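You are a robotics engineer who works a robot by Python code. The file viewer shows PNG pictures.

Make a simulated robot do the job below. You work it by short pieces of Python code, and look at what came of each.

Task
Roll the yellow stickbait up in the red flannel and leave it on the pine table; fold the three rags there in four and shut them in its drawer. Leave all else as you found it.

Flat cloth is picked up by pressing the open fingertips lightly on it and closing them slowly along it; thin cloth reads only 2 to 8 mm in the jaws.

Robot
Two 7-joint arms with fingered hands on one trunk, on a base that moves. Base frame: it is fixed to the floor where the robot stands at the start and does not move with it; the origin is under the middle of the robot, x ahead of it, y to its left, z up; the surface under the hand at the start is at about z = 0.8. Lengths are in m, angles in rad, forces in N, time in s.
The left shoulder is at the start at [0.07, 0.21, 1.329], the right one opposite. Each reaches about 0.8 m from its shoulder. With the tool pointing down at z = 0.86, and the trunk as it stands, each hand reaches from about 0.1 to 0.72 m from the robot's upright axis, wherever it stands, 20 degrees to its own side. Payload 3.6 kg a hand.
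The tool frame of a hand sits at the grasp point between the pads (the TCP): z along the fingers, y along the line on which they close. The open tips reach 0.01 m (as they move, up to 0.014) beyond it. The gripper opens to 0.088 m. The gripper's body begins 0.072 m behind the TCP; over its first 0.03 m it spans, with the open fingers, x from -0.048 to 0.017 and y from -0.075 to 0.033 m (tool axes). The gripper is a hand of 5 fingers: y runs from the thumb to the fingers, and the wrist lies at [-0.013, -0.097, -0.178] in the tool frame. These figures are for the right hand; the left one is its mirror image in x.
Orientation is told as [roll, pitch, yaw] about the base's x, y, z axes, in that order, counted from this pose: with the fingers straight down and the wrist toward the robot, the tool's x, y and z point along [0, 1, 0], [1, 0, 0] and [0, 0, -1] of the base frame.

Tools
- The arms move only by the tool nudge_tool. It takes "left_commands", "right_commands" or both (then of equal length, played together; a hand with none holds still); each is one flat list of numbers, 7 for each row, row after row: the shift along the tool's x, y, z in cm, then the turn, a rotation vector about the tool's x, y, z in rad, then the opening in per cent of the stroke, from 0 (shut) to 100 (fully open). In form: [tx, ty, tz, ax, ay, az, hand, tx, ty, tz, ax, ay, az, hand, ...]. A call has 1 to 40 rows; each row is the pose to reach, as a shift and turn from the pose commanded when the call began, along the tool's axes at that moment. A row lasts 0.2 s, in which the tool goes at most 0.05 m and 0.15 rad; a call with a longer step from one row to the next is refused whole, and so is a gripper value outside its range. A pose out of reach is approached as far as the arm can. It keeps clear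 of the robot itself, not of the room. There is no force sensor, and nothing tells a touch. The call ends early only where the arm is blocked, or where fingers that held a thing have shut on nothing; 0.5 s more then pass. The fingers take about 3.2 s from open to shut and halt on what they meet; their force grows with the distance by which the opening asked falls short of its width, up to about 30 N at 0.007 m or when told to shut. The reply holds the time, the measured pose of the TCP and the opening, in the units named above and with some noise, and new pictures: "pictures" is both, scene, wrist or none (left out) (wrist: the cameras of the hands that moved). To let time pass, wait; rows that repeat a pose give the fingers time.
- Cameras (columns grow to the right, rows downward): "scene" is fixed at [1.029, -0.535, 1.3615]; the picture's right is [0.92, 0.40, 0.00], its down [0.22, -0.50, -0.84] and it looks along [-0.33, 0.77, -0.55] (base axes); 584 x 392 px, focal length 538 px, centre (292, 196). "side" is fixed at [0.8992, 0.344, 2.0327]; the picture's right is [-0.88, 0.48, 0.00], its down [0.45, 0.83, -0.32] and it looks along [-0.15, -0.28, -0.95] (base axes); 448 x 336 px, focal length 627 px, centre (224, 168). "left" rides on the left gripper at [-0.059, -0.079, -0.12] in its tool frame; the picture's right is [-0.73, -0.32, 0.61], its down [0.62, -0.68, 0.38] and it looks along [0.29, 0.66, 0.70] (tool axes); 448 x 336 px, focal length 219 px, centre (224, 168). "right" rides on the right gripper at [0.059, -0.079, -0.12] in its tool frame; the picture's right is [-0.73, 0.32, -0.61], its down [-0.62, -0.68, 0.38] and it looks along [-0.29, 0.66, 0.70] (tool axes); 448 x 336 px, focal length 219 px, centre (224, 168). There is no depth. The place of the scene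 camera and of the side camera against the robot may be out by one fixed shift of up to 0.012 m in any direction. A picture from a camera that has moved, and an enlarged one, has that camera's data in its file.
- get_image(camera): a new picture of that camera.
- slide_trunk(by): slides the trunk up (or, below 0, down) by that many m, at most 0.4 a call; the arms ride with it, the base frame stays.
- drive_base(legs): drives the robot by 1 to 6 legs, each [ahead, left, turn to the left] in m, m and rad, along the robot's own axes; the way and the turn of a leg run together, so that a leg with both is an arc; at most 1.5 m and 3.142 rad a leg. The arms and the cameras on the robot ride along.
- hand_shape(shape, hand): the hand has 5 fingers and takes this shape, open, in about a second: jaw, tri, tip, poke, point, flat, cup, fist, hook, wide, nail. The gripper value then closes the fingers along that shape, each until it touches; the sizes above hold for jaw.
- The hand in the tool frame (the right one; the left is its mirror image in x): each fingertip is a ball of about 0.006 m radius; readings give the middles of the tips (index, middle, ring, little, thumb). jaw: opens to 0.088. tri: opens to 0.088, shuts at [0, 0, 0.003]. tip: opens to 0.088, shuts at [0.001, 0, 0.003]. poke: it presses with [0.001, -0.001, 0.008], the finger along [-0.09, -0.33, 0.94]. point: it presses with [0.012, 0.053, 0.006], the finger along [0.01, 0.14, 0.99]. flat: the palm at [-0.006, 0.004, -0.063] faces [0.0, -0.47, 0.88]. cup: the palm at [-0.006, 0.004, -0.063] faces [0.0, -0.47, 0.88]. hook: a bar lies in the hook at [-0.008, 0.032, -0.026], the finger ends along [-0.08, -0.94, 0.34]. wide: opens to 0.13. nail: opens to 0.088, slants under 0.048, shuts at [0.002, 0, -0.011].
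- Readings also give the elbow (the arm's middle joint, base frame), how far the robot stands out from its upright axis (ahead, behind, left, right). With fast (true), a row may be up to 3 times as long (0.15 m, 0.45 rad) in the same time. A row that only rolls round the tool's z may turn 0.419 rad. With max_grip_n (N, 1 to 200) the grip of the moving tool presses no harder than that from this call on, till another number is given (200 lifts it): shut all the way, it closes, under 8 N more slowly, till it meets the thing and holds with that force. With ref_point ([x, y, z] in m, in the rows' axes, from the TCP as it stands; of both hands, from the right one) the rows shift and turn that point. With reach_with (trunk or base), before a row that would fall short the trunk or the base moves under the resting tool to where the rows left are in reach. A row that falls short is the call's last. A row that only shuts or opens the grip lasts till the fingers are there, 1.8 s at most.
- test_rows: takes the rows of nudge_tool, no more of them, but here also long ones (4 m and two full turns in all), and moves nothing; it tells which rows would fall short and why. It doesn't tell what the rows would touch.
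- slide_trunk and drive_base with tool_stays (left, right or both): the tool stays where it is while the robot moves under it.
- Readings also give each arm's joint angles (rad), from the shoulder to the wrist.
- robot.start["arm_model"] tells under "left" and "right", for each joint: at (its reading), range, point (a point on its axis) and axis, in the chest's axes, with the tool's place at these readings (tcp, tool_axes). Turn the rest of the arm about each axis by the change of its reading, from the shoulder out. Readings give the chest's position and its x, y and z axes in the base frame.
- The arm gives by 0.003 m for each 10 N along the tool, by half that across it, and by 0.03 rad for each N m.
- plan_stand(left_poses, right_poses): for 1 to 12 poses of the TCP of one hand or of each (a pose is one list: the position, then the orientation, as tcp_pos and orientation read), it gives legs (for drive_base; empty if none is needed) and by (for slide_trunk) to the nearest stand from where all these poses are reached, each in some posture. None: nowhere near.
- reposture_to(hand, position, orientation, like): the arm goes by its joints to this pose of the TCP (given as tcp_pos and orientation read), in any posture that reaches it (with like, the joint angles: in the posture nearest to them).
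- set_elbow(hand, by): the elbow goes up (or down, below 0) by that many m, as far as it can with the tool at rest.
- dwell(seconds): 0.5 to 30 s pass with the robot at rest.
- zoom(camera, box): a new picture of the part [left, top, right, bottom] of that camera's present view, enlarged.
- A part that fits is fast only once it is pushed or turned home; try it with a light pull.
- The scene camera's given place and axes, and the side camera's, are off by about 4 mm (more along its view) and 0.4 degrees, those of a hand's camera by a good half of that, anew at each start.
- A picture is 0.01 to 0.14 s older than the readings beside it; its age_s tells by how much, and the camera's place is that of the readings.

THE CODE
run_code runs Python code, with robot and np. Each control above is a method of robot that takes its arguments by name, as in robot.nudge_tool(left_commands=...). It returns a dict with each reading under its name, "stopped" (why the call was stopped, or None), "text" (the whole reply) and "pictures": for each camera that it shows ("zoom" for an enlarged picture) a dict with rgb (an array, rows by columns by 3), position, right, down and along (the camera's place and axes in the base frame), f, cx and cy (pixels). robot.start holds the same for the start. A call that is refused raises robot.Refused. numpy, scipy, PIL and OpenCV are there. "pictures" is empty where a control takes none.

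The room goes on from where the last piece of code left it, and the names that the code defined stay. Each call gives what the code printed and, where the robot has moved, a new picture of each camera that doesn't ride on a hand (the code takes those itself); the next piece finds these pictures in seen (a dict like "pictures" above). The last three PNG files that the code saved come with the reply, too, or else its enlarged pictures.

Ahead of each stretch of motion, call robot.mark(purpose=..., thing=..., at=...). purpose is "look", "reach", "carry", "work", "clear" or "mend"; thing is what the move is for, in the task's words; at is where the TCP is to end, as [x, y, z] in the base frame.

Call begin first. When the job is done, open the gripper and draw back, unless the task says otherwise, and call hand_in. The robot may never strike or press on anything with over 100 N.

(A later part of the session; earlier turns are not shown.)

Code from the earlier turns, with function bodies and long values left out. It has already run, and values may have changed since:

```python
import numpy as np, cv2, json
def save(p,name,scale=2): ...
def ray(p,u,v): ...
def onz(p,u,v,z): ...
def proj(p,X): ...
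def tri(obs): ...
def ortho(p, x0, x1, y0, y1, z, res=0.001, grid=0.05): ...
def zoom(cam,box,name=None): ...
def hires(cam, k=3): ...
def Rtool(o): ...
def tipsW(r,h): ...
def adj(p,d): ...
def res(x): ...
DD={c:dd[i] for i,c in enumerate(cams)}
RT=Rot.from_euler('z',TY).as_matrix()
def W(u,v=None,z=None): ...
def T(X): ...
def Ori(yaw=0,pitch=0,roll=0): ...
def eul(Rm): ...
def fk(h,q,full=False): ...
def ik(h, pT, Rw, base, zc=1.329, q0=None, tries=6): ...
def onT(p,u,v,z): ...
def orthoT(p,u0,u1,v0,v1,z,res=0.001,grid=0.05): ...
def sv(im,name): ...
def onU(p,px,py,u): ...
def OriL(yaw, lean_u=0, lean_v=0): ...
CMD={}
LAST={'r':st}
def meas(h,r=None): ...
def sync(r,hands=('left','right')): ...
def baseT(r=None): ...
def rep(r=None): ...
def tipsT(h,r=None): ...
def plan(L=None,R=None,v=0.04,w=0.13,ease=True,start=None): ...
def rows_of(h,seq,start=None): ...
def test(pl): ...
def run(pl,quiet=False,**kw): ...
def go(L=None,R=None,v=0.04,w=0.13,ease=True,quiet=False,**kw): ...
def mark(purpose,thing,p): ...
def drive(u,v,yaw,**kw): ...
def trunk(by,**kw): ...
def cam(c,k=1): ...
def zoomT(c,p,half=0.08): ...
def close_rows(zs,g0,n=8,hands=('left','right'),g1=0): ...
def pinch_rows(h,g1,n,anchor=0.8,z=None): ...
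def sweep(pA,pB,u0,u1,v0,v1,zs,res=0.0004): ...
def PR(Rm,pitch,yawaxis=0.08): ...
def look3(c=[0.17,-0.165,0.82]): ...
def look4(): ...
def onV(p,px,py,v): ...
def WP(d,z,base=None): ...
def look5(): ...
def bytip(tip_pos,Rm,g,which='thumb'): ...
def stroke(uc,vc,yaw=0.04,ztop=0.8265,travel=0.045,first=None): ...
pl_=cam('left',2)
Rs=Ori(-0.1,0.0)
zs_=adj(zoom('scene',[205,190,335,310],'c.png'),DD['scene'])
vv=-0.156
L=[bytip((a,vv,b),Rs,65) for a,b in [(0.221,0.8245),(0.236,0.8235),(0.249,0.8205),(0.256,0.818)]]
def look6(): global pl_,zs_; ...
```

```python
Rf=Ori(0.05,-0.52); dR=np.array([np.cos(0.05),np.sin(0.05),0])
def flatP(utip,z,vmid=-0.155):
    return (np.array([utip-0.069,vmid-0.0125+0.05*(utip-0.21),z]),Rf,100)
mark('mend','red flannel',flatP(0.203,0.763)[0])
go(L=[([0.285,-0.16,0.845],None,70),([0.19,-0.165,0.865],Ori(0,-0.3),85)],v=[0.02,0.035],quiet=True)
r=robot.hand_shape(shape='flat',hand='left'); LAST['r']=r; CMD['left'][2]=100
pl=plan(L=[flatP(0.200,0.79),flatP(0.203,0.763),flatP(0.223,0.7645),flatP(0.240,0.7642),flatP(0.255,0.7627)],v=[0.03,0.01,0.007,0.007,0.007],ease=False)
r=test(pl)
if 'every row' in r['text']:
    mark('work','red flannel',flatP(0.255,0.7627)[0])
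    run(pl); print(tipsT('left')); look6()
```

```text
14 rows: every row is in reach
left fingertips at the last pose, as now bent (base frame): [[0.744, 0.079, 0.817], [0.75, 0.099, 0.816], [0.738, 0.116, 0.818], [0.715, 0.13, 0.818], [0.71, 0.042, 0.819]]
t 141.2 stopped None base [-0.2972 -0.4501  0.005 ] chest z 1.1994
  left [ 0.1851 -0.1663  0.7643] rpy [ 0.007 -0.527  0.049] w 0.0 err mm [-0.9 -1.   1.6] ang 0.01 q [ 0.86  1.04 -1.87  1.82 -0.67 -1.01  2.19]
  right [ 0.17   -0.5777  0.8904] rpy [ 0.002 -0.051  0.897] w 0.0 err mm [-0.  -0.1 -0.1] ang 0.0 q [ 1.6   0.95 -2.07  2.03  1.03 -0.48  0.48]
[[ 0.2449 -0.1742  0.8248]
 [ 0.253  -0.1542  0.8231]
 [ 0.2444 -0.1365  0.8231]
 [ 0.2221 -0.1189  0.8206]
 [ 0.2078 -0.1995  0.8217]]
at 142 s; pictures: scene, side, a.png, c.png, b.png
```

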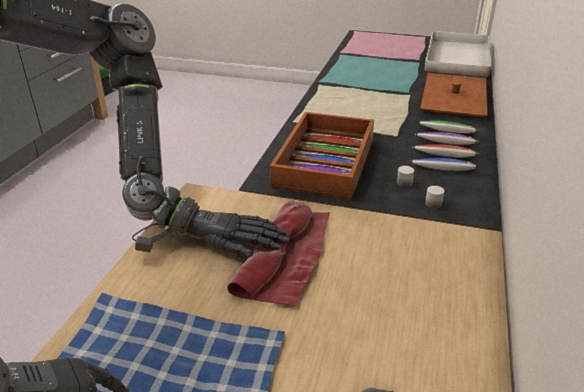

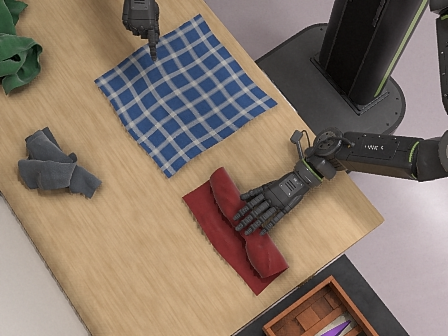

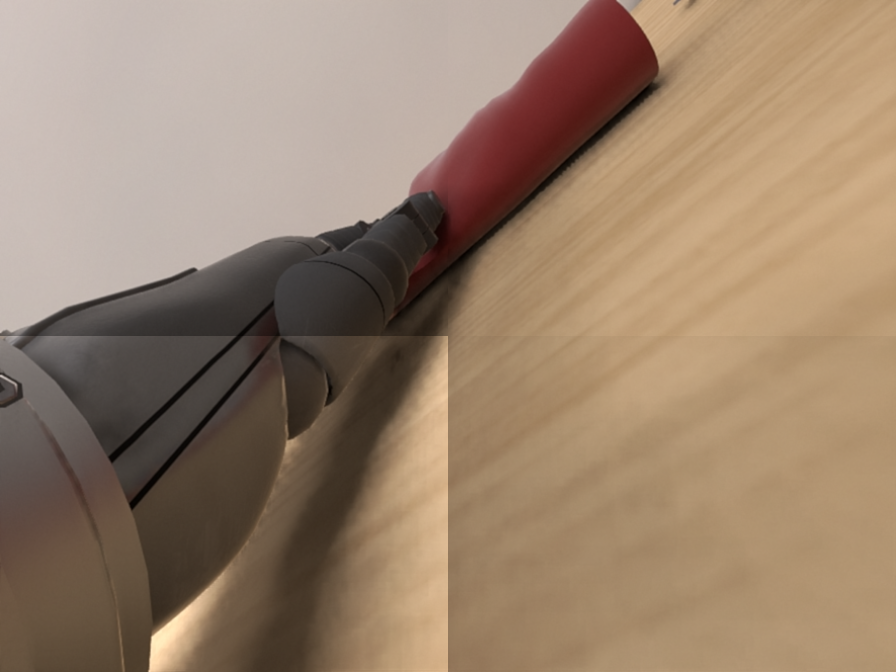

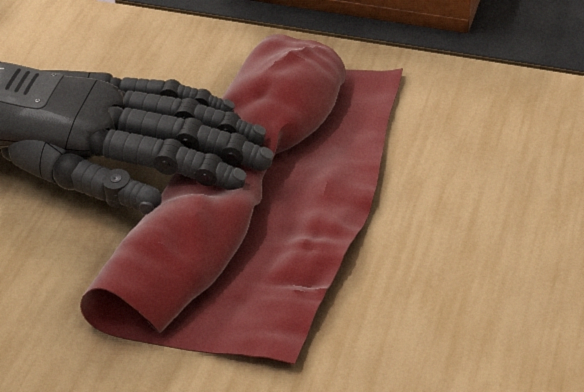

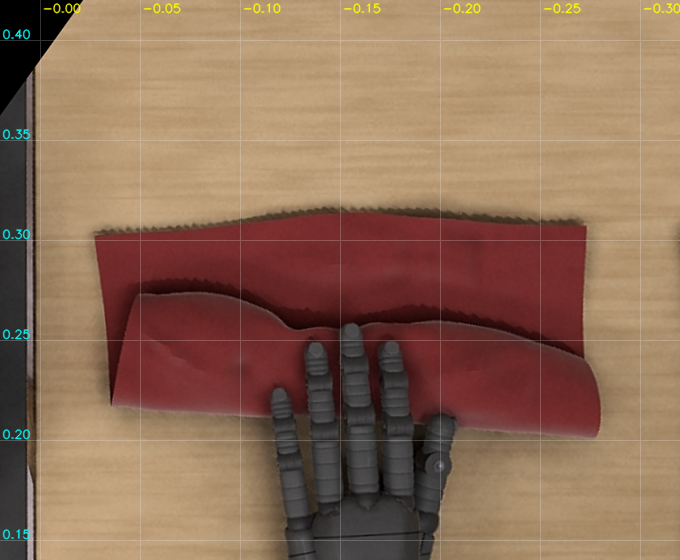

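```python
mark('work','red flannel',flatP(0.295,0.7603)[0])
go(L=[flatP(0.275,0.7618),flatP(0.297,0.7603)],v=0.007,ease=False); print(tipsT('left')); look6()
```

```text
t 143.7 stopped None base [-0.2972 -0.4501  0.005 ] chest z 1.1999
  left [ 0.2275 -0.1643  0.7639] rpy [ 0.007 -0.536  0.048] w 0.0 err mm [-0.5 -1.1  3.6] ang 0.017 q [ 0.92  0.97 -1.86  1.68 -0.63 -0.93  2.2 ]
  right [ 0.1698 -0.5779  0.8904] rpy [ 0.002 -0.052  0.897] w 0.0 err mm [-0.2 -0.3 -0.1] ang 0.001 q [ 1.6   0.95 -2.07  2.03  1.03 -0.48  0.48]
[[ 0.287  -0.1725  0.8226]
 [ 0.2949 -0.1524  0.8233]
 [ 0.2863 -0.1333  0.8236]
 [ 0.263  -0.1166  0.8231]
 [ 0.2496 -0.1975  0.8215]]
at 144 s; pictures: scene, side, a.png, c.png, b.png
```

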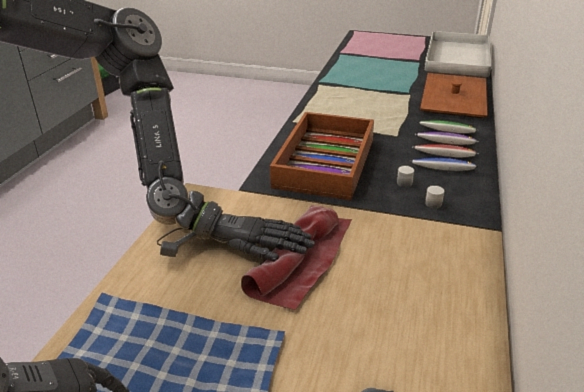

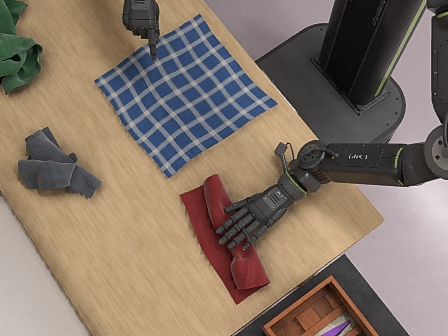

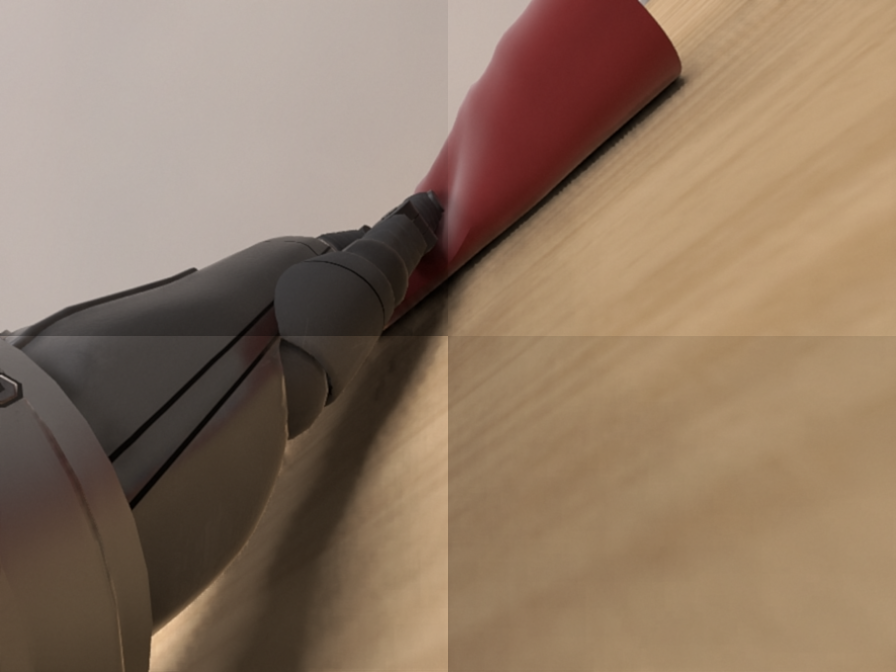

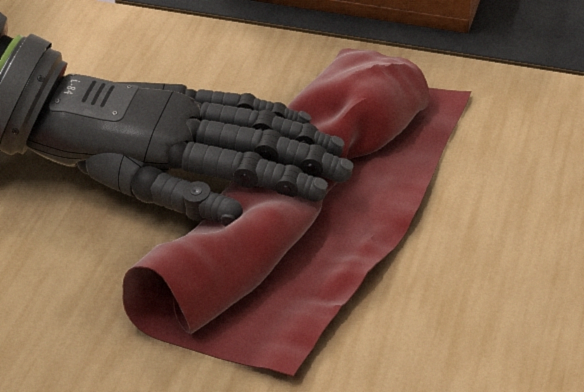

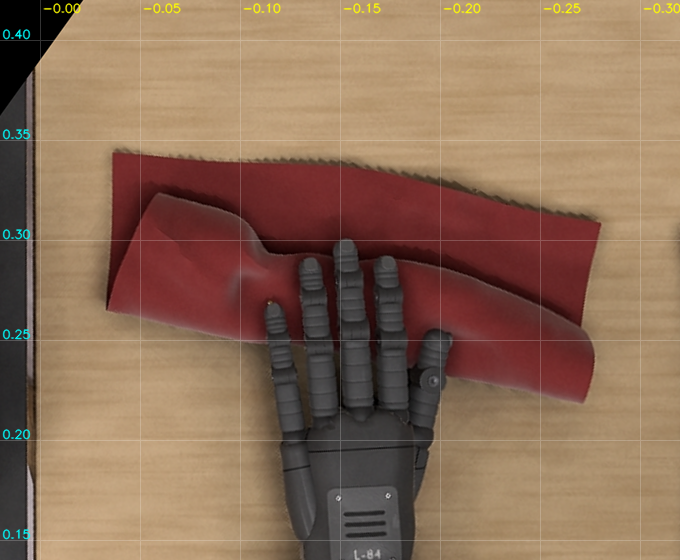

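```python
def fP(c,yb,s,z,Rm):
    q=np.array([c[0]+s*np.cos(yb),c[1]+s*np.sin(yb),z])
    return (q-RT.T@Rm@np.array([0.009,0.0895,-0.017]),Rm,100)
def fstroke(c,yb,s1=0.058,z0=0.8236,z1=0.821):
    Rm=Ori(yb+0.2,-0.42,0.12); c=np.array(c)+0.009*np.array([-np.sin(yb),np.cos(yb)])
    p_=CMD['left'][0]
    L=[(p_+[0,0,0.02],),fP(c,yb,-0.016,0.848,Rm),fP(c,yb,-0.012,z0-0.001,Rm),fP(c,yb,0.010,z0,Rm),fP(c,yb,0.030,z0-0.0003,Rm),fP(c,yb,s1,z1,Rm)]
    mark('work','red flannel',L[-1][0])
    return plan(L=L,v=[0.014,0.03,0.012,0.007,0.007,0.007],ease=False)
pl=fstroke((0.272,-0.156),-0.08)
r=test(pl)
if 'every row' in r['text']:
    run(pl); print(tipsT('left'))
def look7():
    global zs_,pl_
    pl_=cam('left',2); sv(pl_['rgb'],'a.png'); zs_=adj(zoom('scene',[245,190,395,325],'c.png'),DD['scene']); sv(orthoT(cam('side',3),0.18,0.46,-0.32,0.02,0.815,0.0005),'b.png')
look7()
```

```text
16 rows: every row is in reach
left fingertips at the last pose, as now bent (base frame): [[0.822, 0.089, 0.821], [0.825, 0.11, 0.82], [0.812, 0.125, 0.823], [0.786, 0.137, 0.826], [0.793, 0.055, 0.821]]
t 147.9 stopped None base [-0.2972 -0.4501  0.005 ] chest z 1.1991
  left [ 0.2578 -0.1683  0.7708] rpy [ 0.119 -0.433  0.12 ] w 0.0805 err mm [ 0.3 -0.9  2.7] ang 0.013 q [ 1.01  0.88 -1.85  1.65 -0.28 -1.02  1.93]
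  right [ 0.1699 -0.5779  0.8905] rpy [ 0.002 -0.052  0.897] w 0.0 err mm [-0.1 -0.3  0. ] ang 0.001 q [ 1.6   0.95 -2.07  2.04  1.03 -0.48  0.48]
[[ 0.3233 -0.1718  0.8239]
 [ 0.3293 -0.1533  0.8246]
 [ 0.3187 -0.137   0.8214]
 [ 0.2947 -0.1212  0.8297]
 [ 0.2912 -0.2032  0.8232]]
at 148 s; pictures: scene, side, a.png, c.png, b.png
```

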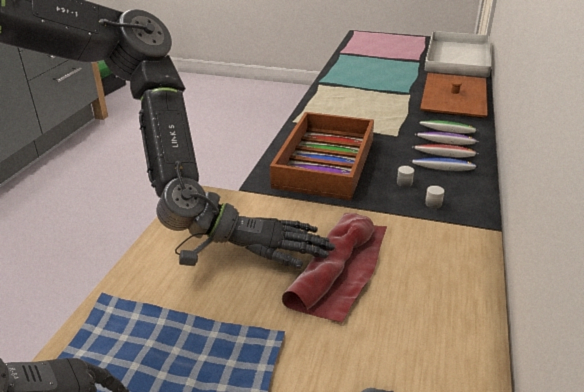

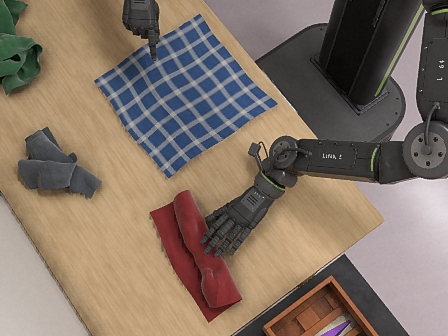

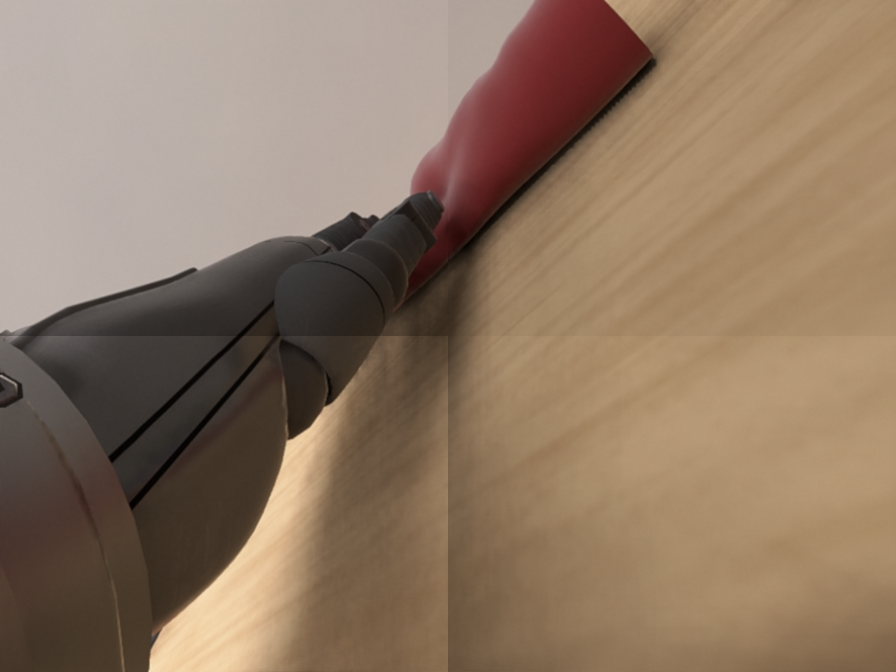

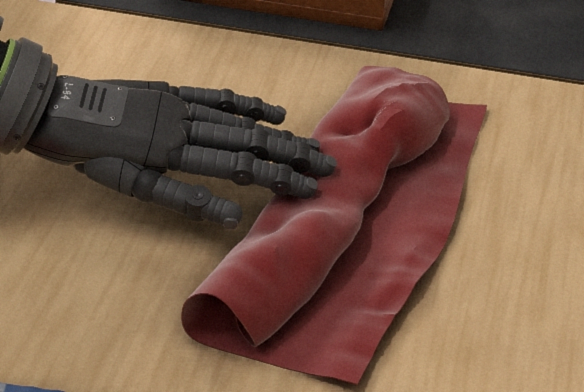

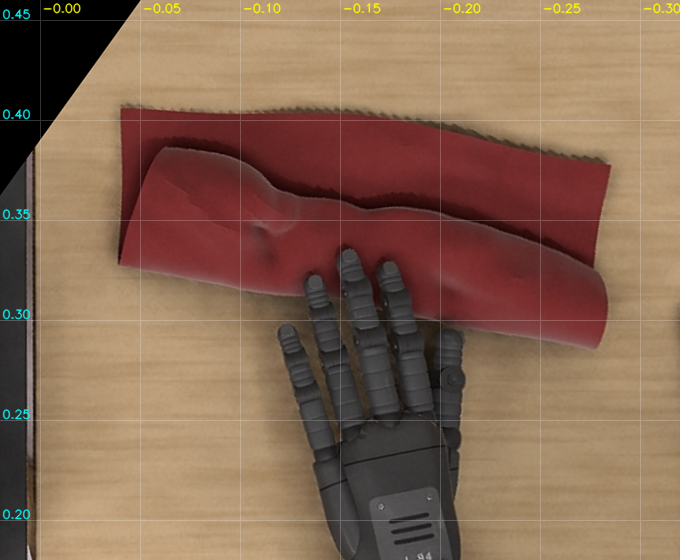

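```python
def fstroke2(c,yb,s1=0.052,z0=0.8257,z1=0.8195,back=False):
    Rm=Ori(yb+0.2,-0.42,0.12); c=np.array(c)+0.009*np.array([-np.sin(yb),np.cos(yb)])
    p_=CMD['left'][0]
    L=[(p_+[0,0,0.016],),fP(c,yb,0.007,0.843,Rm),fP(c,yb,0.008,z0,Rm),fP(c,yb,0.016,z0-0.0005,Rm),fP(c,yb,s1,z1,Rm)]
    mark('work','red flannel',L[-1][0])
    return plan(L=L,v=[0.014,0.025,0.009,0.006,0.006],ease=False)
pl=fstroke2((0.339,-0.158),-0.1)
r=test(pl)
if 'every row' in r['text']:
    run(pl); print(tipsT('left'))
look7()
```

```text
12 rows: every row is in reach
left fingertips at the last pose, as now bent (base frame): [[0.882, 0.095, 0.819], [0.886, 0.115, 0.82], [0.872, 0.13, 0.817], [0.848, 0.142, 0.825], [0.853, 0.061, 0.818]]
t 151.0 stopped None base [-0.2972 -0.4501  0.005 ] chest z 1.1995
  left [ 0.318  -0.1692  0.7676] rpy [ 0.119 -0.421  0.103] w 0.0805 err mm [-0.3 -0.7  1. ] ang 0.003 q [ 1.05  0.75 -1.81  1.4  -0.2  -0.85  1.88]
  right [ 0.1701 -0.5779  0.8904] rpy [ 0.002 -0.051  0.897] w 0.0 err mm [ 0.1 -0.2 -0.1] ang 0.0 q [ 1.6   0.95 -2.07  2.04  1.03 -0.48  0.48]
[[ 0.3845 -0.1752  0.8193]
 [ 0.3913 -0.1545  0.82  ]
 [ 0.3814 -0.1366  0.8245]
 [ 0.3557 -0.1225  0.8271]
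 [ 0.3513 -0.2044  0.8196]]
at 151 s; pictures: scene, side, a.png, c.png, b.png
```

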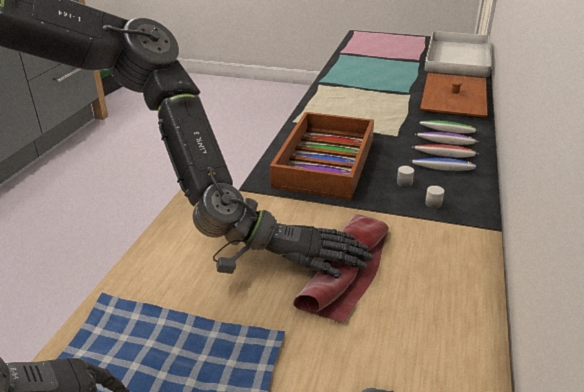

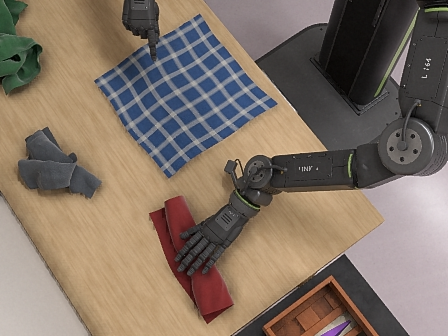

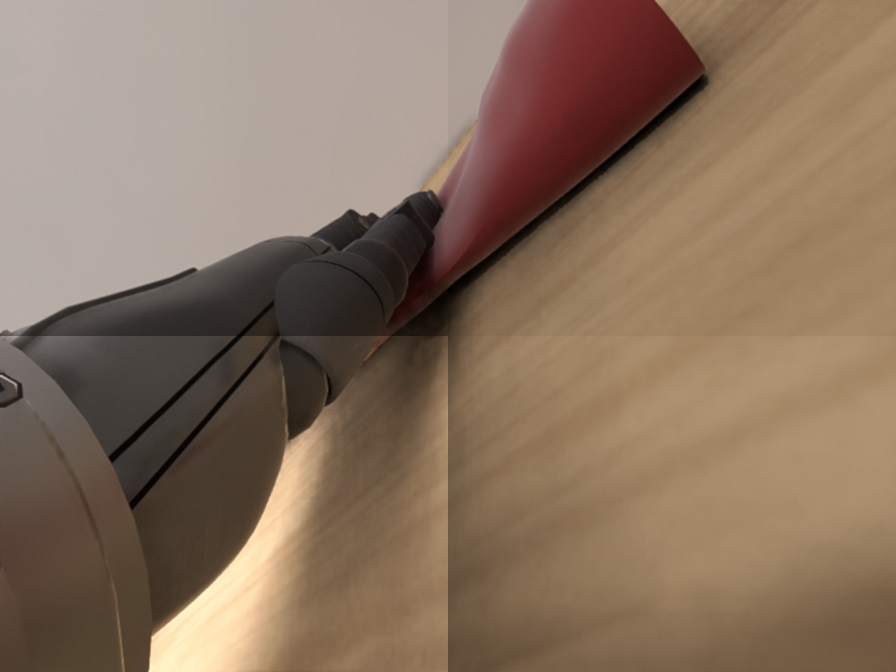

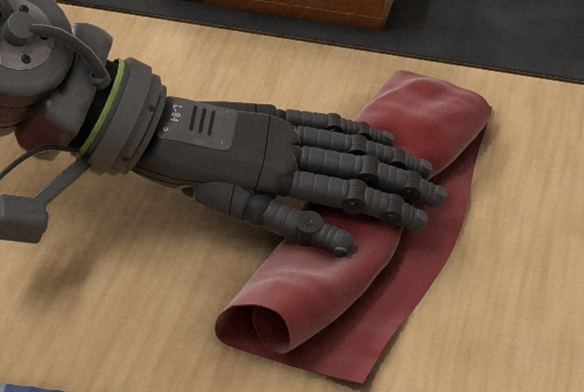

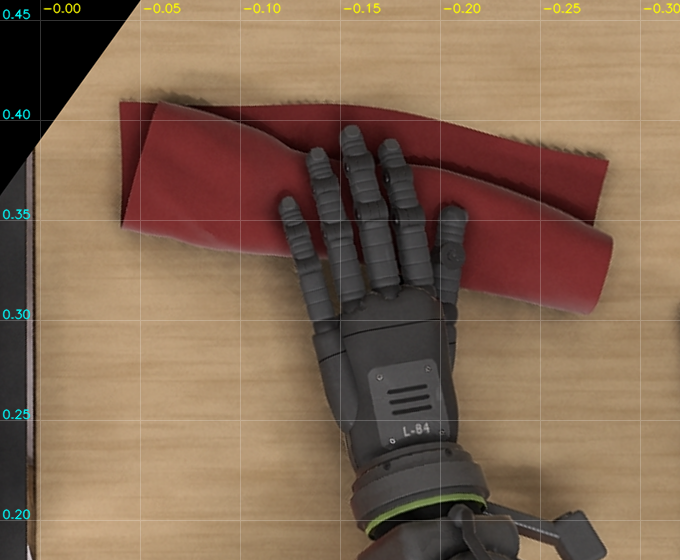

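```python
pl=fstroke2((0.362,-0.160),-0.12,s1=0.058,z1=0.8188)
r=test(pl)
if 'every row' in r['text']:
    run(pl); print(tipsT('left'))
def look7():
    global zs_,pl_
    pl_=cam('left',2); zs_=adj(zoom('scene',[275,195,425,330],'c.png'),DD['scene']); sv(orthoT(cam('side',3),0.24,0.52,-0.32,0.02,0.815,0.0005),'b.png')
look7()
```

```text
13 rows: every row is in reach
left fingertips at the last pose, as now bent (base frame): [[0.91, 0.094, 0.817], [0.915, 0.115, 0.818], [0.903, 0.131, 0.821], [0.877, 0.143, 0.825], [0.881, 0.06, 0.818]]
t 154.4 stopped None base [-0.2972 -0.4501  0.005 ] chest z 1.1995
  left [ 0.3468 -0.1717  0.7659] rpy [ 0.117 -0.415  0.085] w 0.0805 err mm [-0.3 -0.9 -0. ] ang 0.007 q [ 1.08  0.68 -1.83  1.26 -0.16 -0.76  1.88]
  right [ 0.1705 -0.5779  0.8904] rpy [ 0.002 -0.051  0.897] w 0.0 err mm [ 0.5 -0.3 -0.1] ang 0.0 q [ 1.6   0.95 -2.07  2.04  1.02 -0.48  0.48]
[[ 0.414  -0.1785  0.8157]
 [ 0.4207 -0.1583  0.8178]
 [ 0.4098 -0.1409  0.82  ]
 [ 0.3857 -0.1256  0.8251]
 [ 0.3797 -0.2075  0.8178]]
at 154 s; pictures: scene, side, c.png, b.png
```

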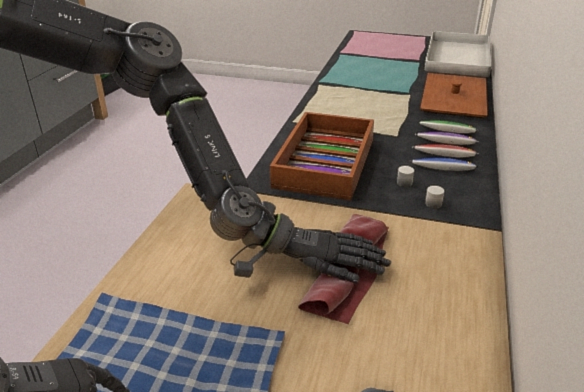

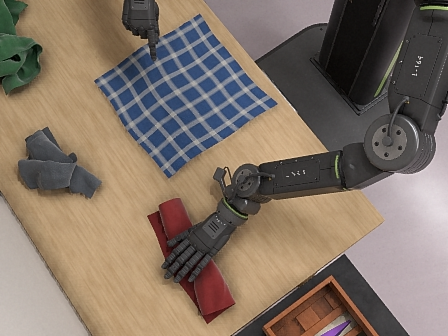

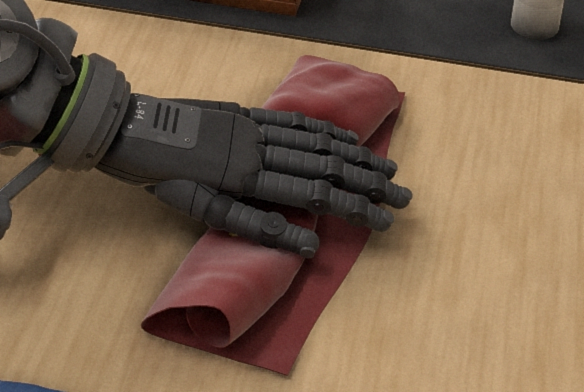

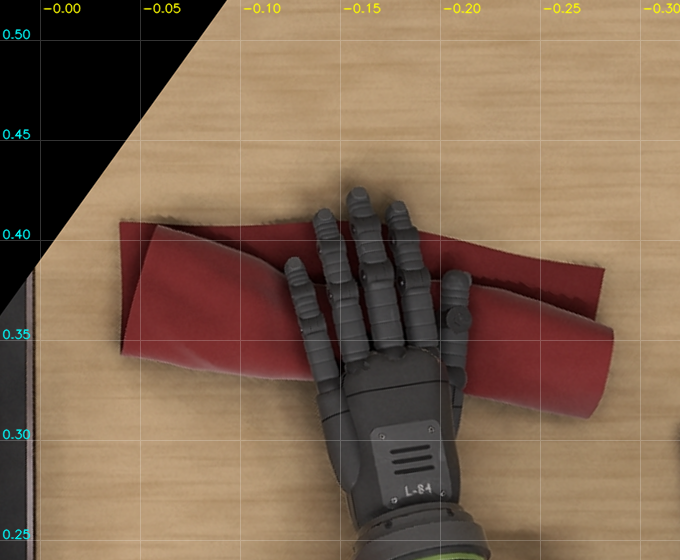

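```python
Rm=Ori(-0.12+0.2,-0.42,0.12)
mark('mend','red flannel',fP((0.345,-0.151),-0.12,0,0.85,Rm)[0])
go(L=[(CMD['left'][0]+[0,0,0.022],),fP((0.345,-0.151),-0.12,0,0.852,Rm)],v=[0.014,0.025])
look7(); sv(pl_['rgb'],'a.png')
```

```text
t 156.3 stopped None base [-0.2972 -0.4501  0.005 ] chest z 1.1997
  left [ 0.2711 -0.1644  0.7989] rpy [ 0.117 -0.415  0.085] w 0.0805 err mm [-0.3 -0.5 -0.2] ang 0.007 q [ 1.09  0.92 -1.84  1.7  -0.2  -0.96  1.85]
  right [ 0.1706 -0.5776  0.8903] rpy [ 0.002 -0.051  0.897] w 0.0 err mm [ 0.5  0.  -0.2] ang 0.0 q [ 1.6   0.95 -2.07  2.04  1.03 -0.48  0.48]
at 156 s; pictures: scene, side, c.png, b.png, a.png
```

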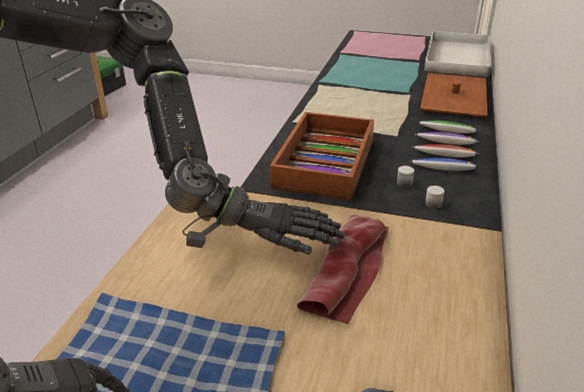

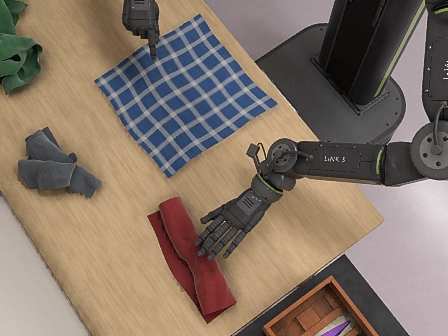

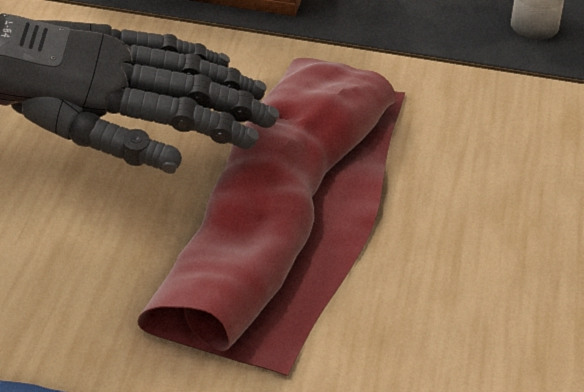

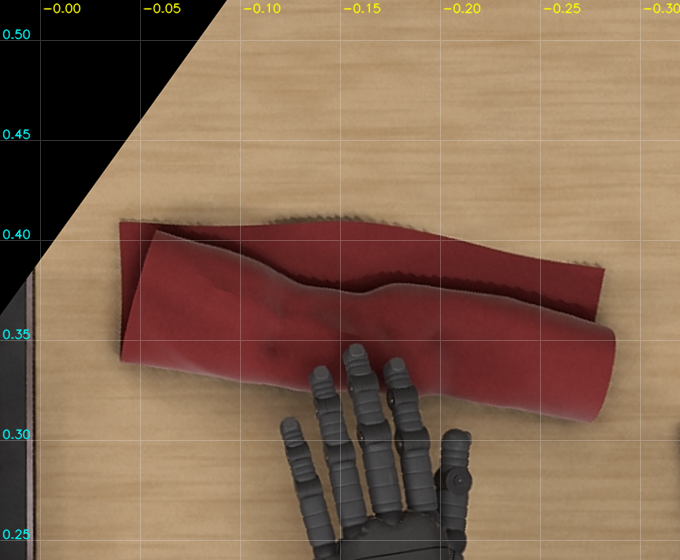

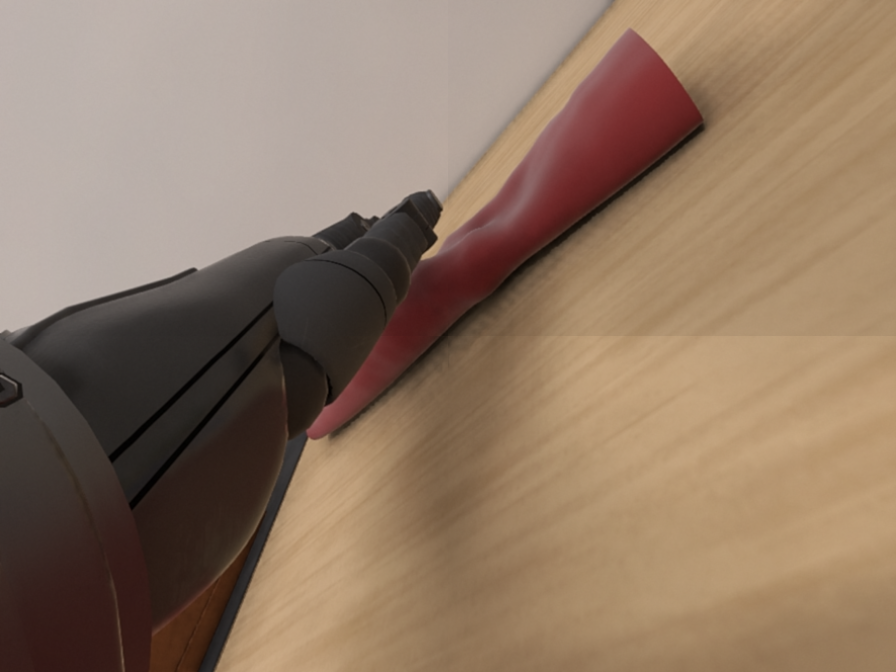

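```python
c=np.array([0.349,-0.160])+0.009*np.array([np.sin(0.12),np.cos(0.12)]); yb=-0.12
mark('work','red flannel',fP(c,yb,0.056,0.819,Rm)[0])
go(L=[fP(c,yb,0.006,0.842,Rm),fP(c,yb,0.006,0.8250,Rm)],v=[0.014,0.009],ease=False); print(tipsT('left'))
zs_=adj(zoom('scene',[275,195,425,330],'c.png'),DD['scene'])
```

```text
t 157.4 stopped None base [-0.2972 -0.4501  0.005 ] chest z 1.1997
  left [ 0.2821 -0.1656  0.7731] rpy [ 0.117 -0.417  0.085] w 0.0805 err mm [-0.3 -1.   1. ] ang 0.006 q [ 1.03  0.85 -1.83  1.57 -0.24 -0.91  1.9 ]
  right [ 0.1702 -0.5778  0.8904] rpy [ 0.002 -0.051  0.897] w 0.0 err mm [ 0.2 -0.1 -0.1] ang 0.0 q [ 1.6   0.95 -2.07  2.04  1.02 -0.48  0.48]
[[ 0.3501 -0.173   0.825 ]
 [ 0.356  -0.1528  0.826 ]
 [ 0.3451 -0.1347  0.8273]
 [ 0.321  -0.1194  0.8324]
 [ 0.315  -0.2013  0.825 ]]
at 157 s; pictures: scene, side, c.png
```

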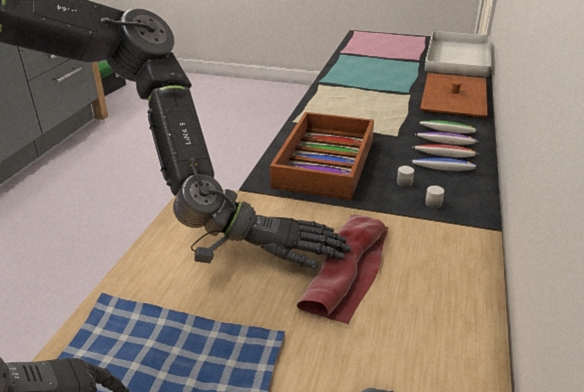

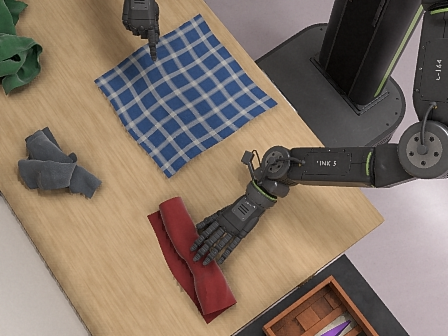

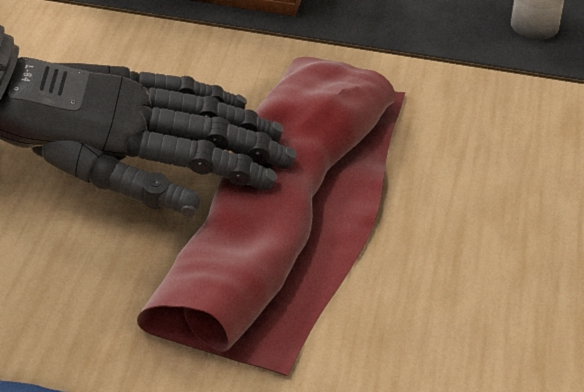

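```python
go(L=[fP(c,yb,0.018,0.8243,Rm),fP(c,yb,0.060,0.8180,Rm)],v=0.006,ease=False); print(tipsT('left'))
look7()
```

```text
t 159.9 stopped None base [-0.2972 -0.4501  0.005 ] chest z 1.1996
  left [ 0.3355 -0.1723  0.7667] rpy [ 0.119 -0.426  0.083] w 0.0 err mm [-0.5 -1.3  1.6] ang 0.007 q [ 1.06  0.71 -1.81  1.31 -0.2  -0.79  1.88]
  right [ 0.17   -0.5779  0.8905] rpy [ 0.002 -0.051  0.897] w 0.0 err mm [-0.  -0.3  0. ] ang 0.0 q [ 1.6   0.95 -2.07  2.04  1.03 -0.48  0.48]
[[ 0.4015 -0.1791  0.8181]
 [ 0.4084 -0.159   0.8198]
 [ 0.398  -0.1429  0.8204]
 [ 0.3756 -0.1256  0.8267]
 [ 0.3679 -0.2082  0.8188]]
at 160 s; pictures: scene, side, c.png, b.png
```

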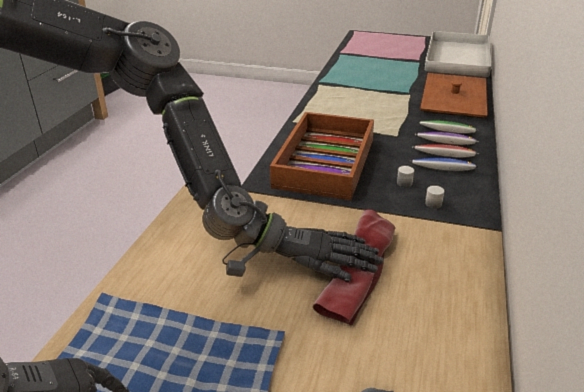

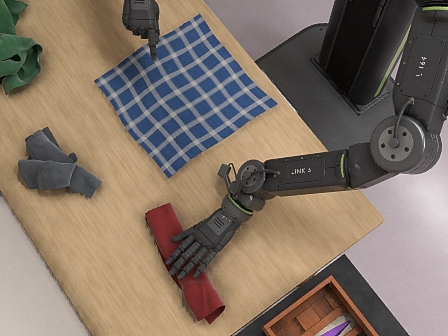

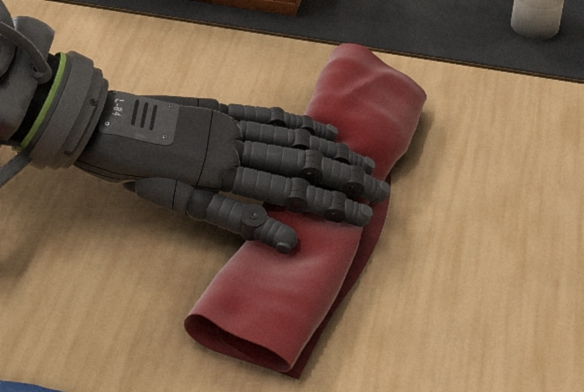

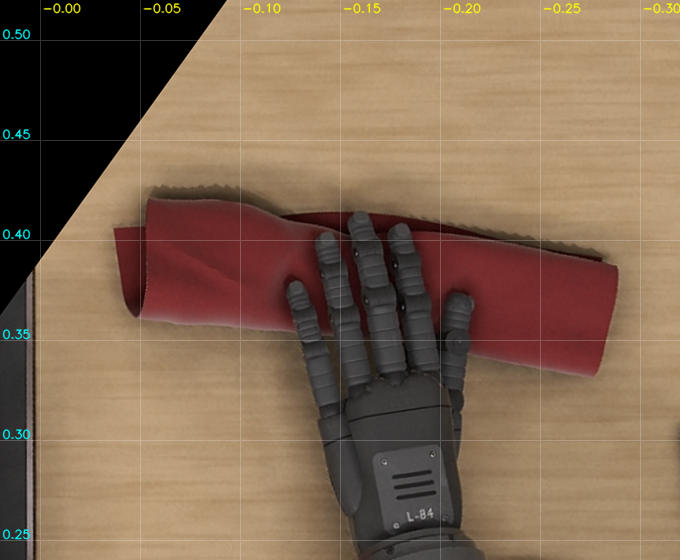

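```python
go(L=[(CMD['left'][0]+[0,0,0.022],),fP((0.372,-0.153),-0.12,0.004,0.846,Rm)],v=[0.012,0.025])
look7()
```

```text
t 162.0 stopped None base [-0.2972 -0.4501  0.005 ] chest z 1.1986
  left [ 0.3027 -0.167   0.7937] rpy [ 0.119 -0.419  0.083] w 0.0 err mm [ 0.4 -0.7  0.6] ang 0.003 q [ 1.1   0.85 -1.84  1.56 -0.17 -0.89  1.84]
  right [ 0.1707 -0.5777  0.8902] rpy [ 0.003 -0.051  0.897] w 0.0 err mm [ 0.6 -0.1 -0.3] ang 0.001 q [ 1.6   0.95 -2.07  2.04  1.03 -0.48  0.48]
at 162 s; pictures: scene, side, c.png, b.png
```

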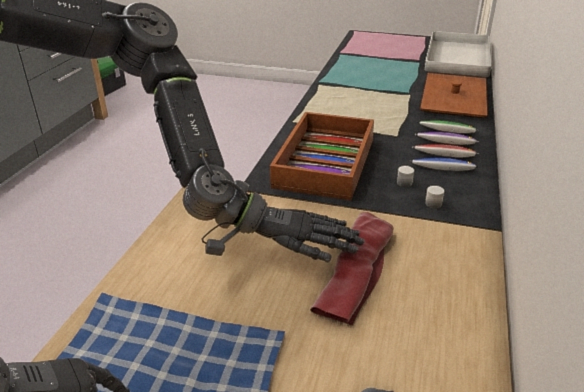

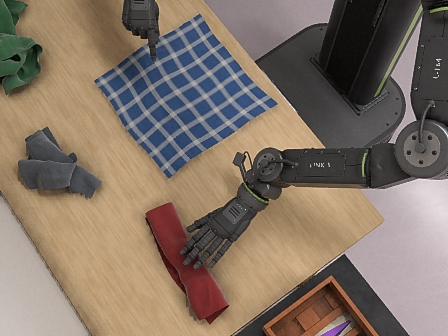

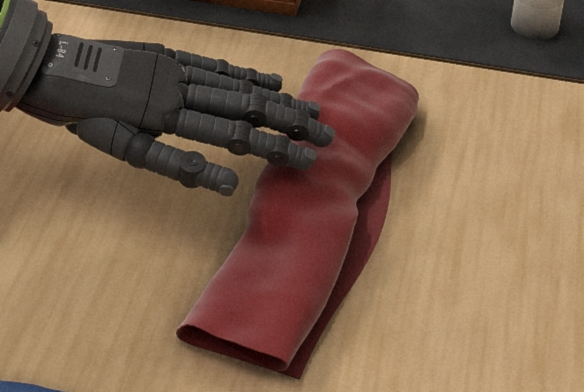

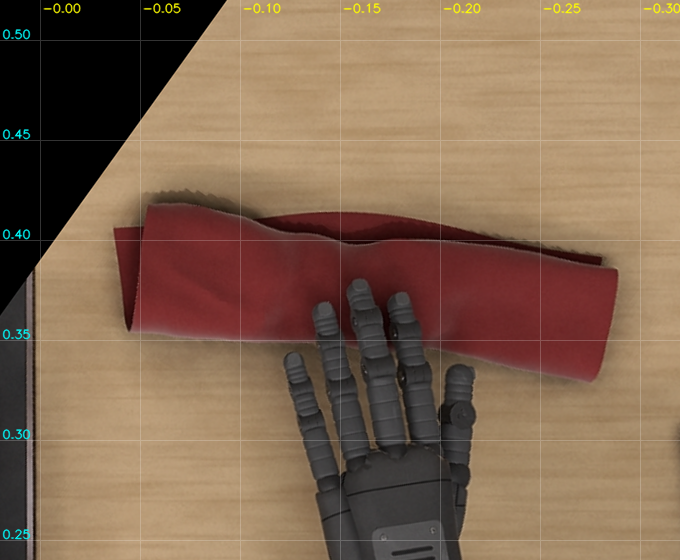

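```python
c=np.array([0.372,-0.162])+0.009*np.array([np.sin(0.1),np.cos(0.1)]); yb=-0.1
mark('work','red flannel',fP(c,yb,0.062,0.818,Rm)[0])
go(L=[fP(c,yb,0.006,0.8250,Rm),fP(c,yb,0.018,0.8243,Rm),fP(c,yb,0.064,0.8178,Rm)],v=[0.009,0.006,0.006],ease=False); print(tipsT('left'))
o1=orthoT(cam('side',3),0.28,0.52,-0.32,0.02,0.815,0.0005)
go(L=[(CMD['left'][0]+[0,0,0.022],),fP((0.396,-0.155),-0.1,0.004,0.846,Rm)],v=[0.012,0.025])
o2=orthoT(cam('side',3),0.28,0.52,-0.32,0.02,0.815,0.0005)
sv(np.hstack([o1,o2]),'b.png'); zs_=adj(zoom('scene',[290,195,440,335],'c.png'),DD['scene'])
```

```text
t 165.3 stopped None base [-0.2972 -0.4501  0.005 ] chest z 1.1987
  left [ 0.3628 -0.1734  0.766 ] rpy [ 0.119 -0.421  0.083] w 0.0805 err mm [-0.2 -1.1  1.1] ang 0.003 q [ 1.08  0.64 -1.81  1.17 -0.16 -0.71  1.87]
  right [ 0.1703 -0.5779  0.8904] rpy [ 0.002 -0.051  0.897] w 0.0 err mm [ 0.3 -0.2 -0.1] ang 0.0 q [ 1.6   0.95 -2.07  2.04  1.03 -0.48  0.48]
[[ 0.4282 -0.1806  0.8155]
 [ 0.4367 -0.1605  0.8188]
 [ 0.4251 -0.1434  0.8203]
 [ 0.4031 -0.1273  0.8267]
 [ 0.3942 -0.2093  0.8177]]
t 166.8 stopped None base [-0.2972 -0.4501  0.005 ] chest z 1.1992
  left [ 0.3265 -0.1687  0.794 ] rpy [ 0.119 -0.421  0.085] w 0.0805 err mm [ 0.1 -0.4  0.9] ang 0.005 q [ 1.12  0.79 -1.82  1.46 -0.14 -0.84  1.83]
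  right [ 0.1704 -0.5777  0.8904] rpy [ 0.003 -0.051  0.897] w 0.0 err mm [ 0.3 -0.  -0.1] ang 0.001 q [ 1.6   0.95 -2.07  2.04  1.03 -0.48  0.48]
at 167 s; pictures: scene, side, b.png, c.png
```

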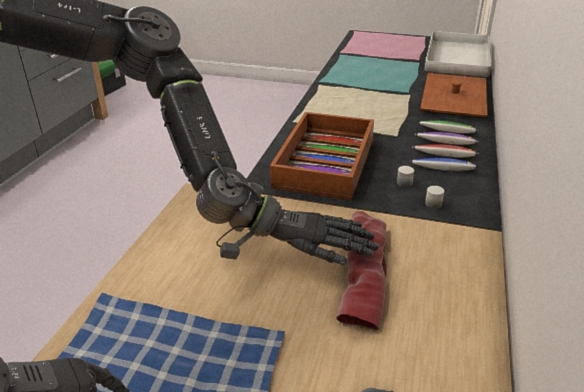

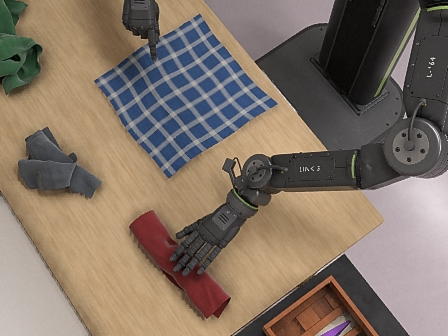

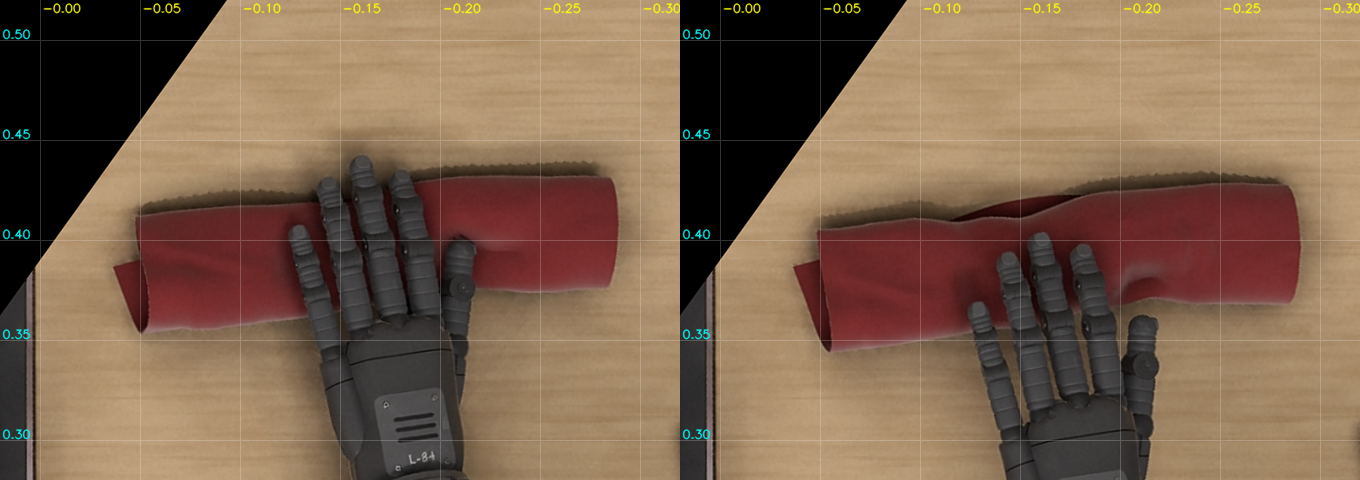

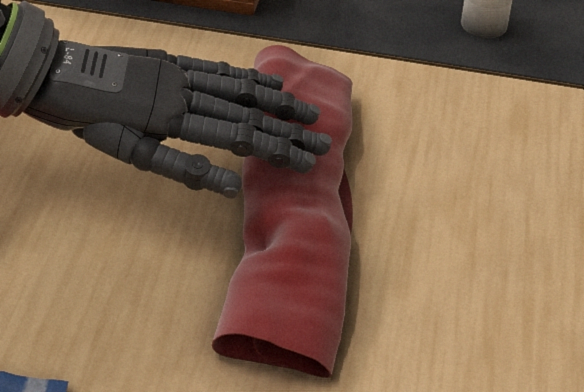

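```python
c=np.array([0.388,-0.151]); yb=0.08
mark('work','red flannel',fP(c,yb,0.056,0.8188,Rm)[0])
go(L=[fP(c,yb,0.006,0.8250,Rm),fP(c,yb,0.018,0.8243,Rm),fP(c,yb,0.056,0.8188,Rm)],v=[0.009,0.006,0.006],ease=False); print(tipsT('left'))
o1=orthoT(cam('side',3),0.28,0.52,-0.32,0.02,0.815,0.0005)
mark('clear','red flannel',[0.2,-0.30,0.885])
go(L=[(CMD['left'][0]+[0,0,0.03],),([0.2,-0.30,0.885],Ori(-0.15,-0.1))],v=[0.012,0.04])
o2=orthoT(cam('side',3),0.28,0.52,-0.32,0.02,0.815,0.0005)
sv(np.hstack([o1,o2]),'b.png'); zs_=adj(zoom('scene',[300,195,450,335],'c.png'),DD['scene']); z=zoom('scene',[330,295,420,345],'a.png')
```

```text
t 169.6 stopped None base [-0.2972 -0.4501  0.005 ] chest z 1.1994
  left [ 0.3701 -0.1605  0.7701] rpy [ 0.119 -0.433  0.083] w 0.0 err mm [-0.1 -1.1  4.2] ang 0.013 q [ 1.08  0.64 -1.81  1.13 -0.18 -0.67  1.88]
  right [ 0.1697 -0.5782  0.8905] rpy [ 0.002 -0.052  0.897] w 0.0 err mm [-0.4 -0.6  0. ] ang 0.001 q [ 1.6   0.95 -2.07  2.04  1.03 -0.48  0.48]
[[ 0.4353 -0.1679  0.8222]
 [ 0.443  -0.1478  0.8235]
 [ 0.4335 -0.1297  0.8263]
 [ 0.4096 -0.1145  0.8313]
 [ 0.4011 -0.1966  0.8217]]
t 172.6 stopped None base [-0.2972 -0.4501  0.005 ] chest z 1.1987
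  left [ 0.2001 -0.3     0.8852] rpy [ 0.005 -0.101 -0.149] w 0.0 err mm [ 0.1 -0.   0.2] ang 0.005 q [ 1.48  0.87 -1.97  2.1   0.44 -1.02  1.52]
  right [ 0.1704 -0.5778  0.8903] rpy [ 0.003 -0.051  0.897] w 0.0 err mm [ 0.4 -0.1 -0.2] ang 0.001 q [ 1.6   0.95 -2.07  2.04  1.03 -0.48  0.48]
at 173 s; pictures: scene, side, b.png, c.png, a.png
```

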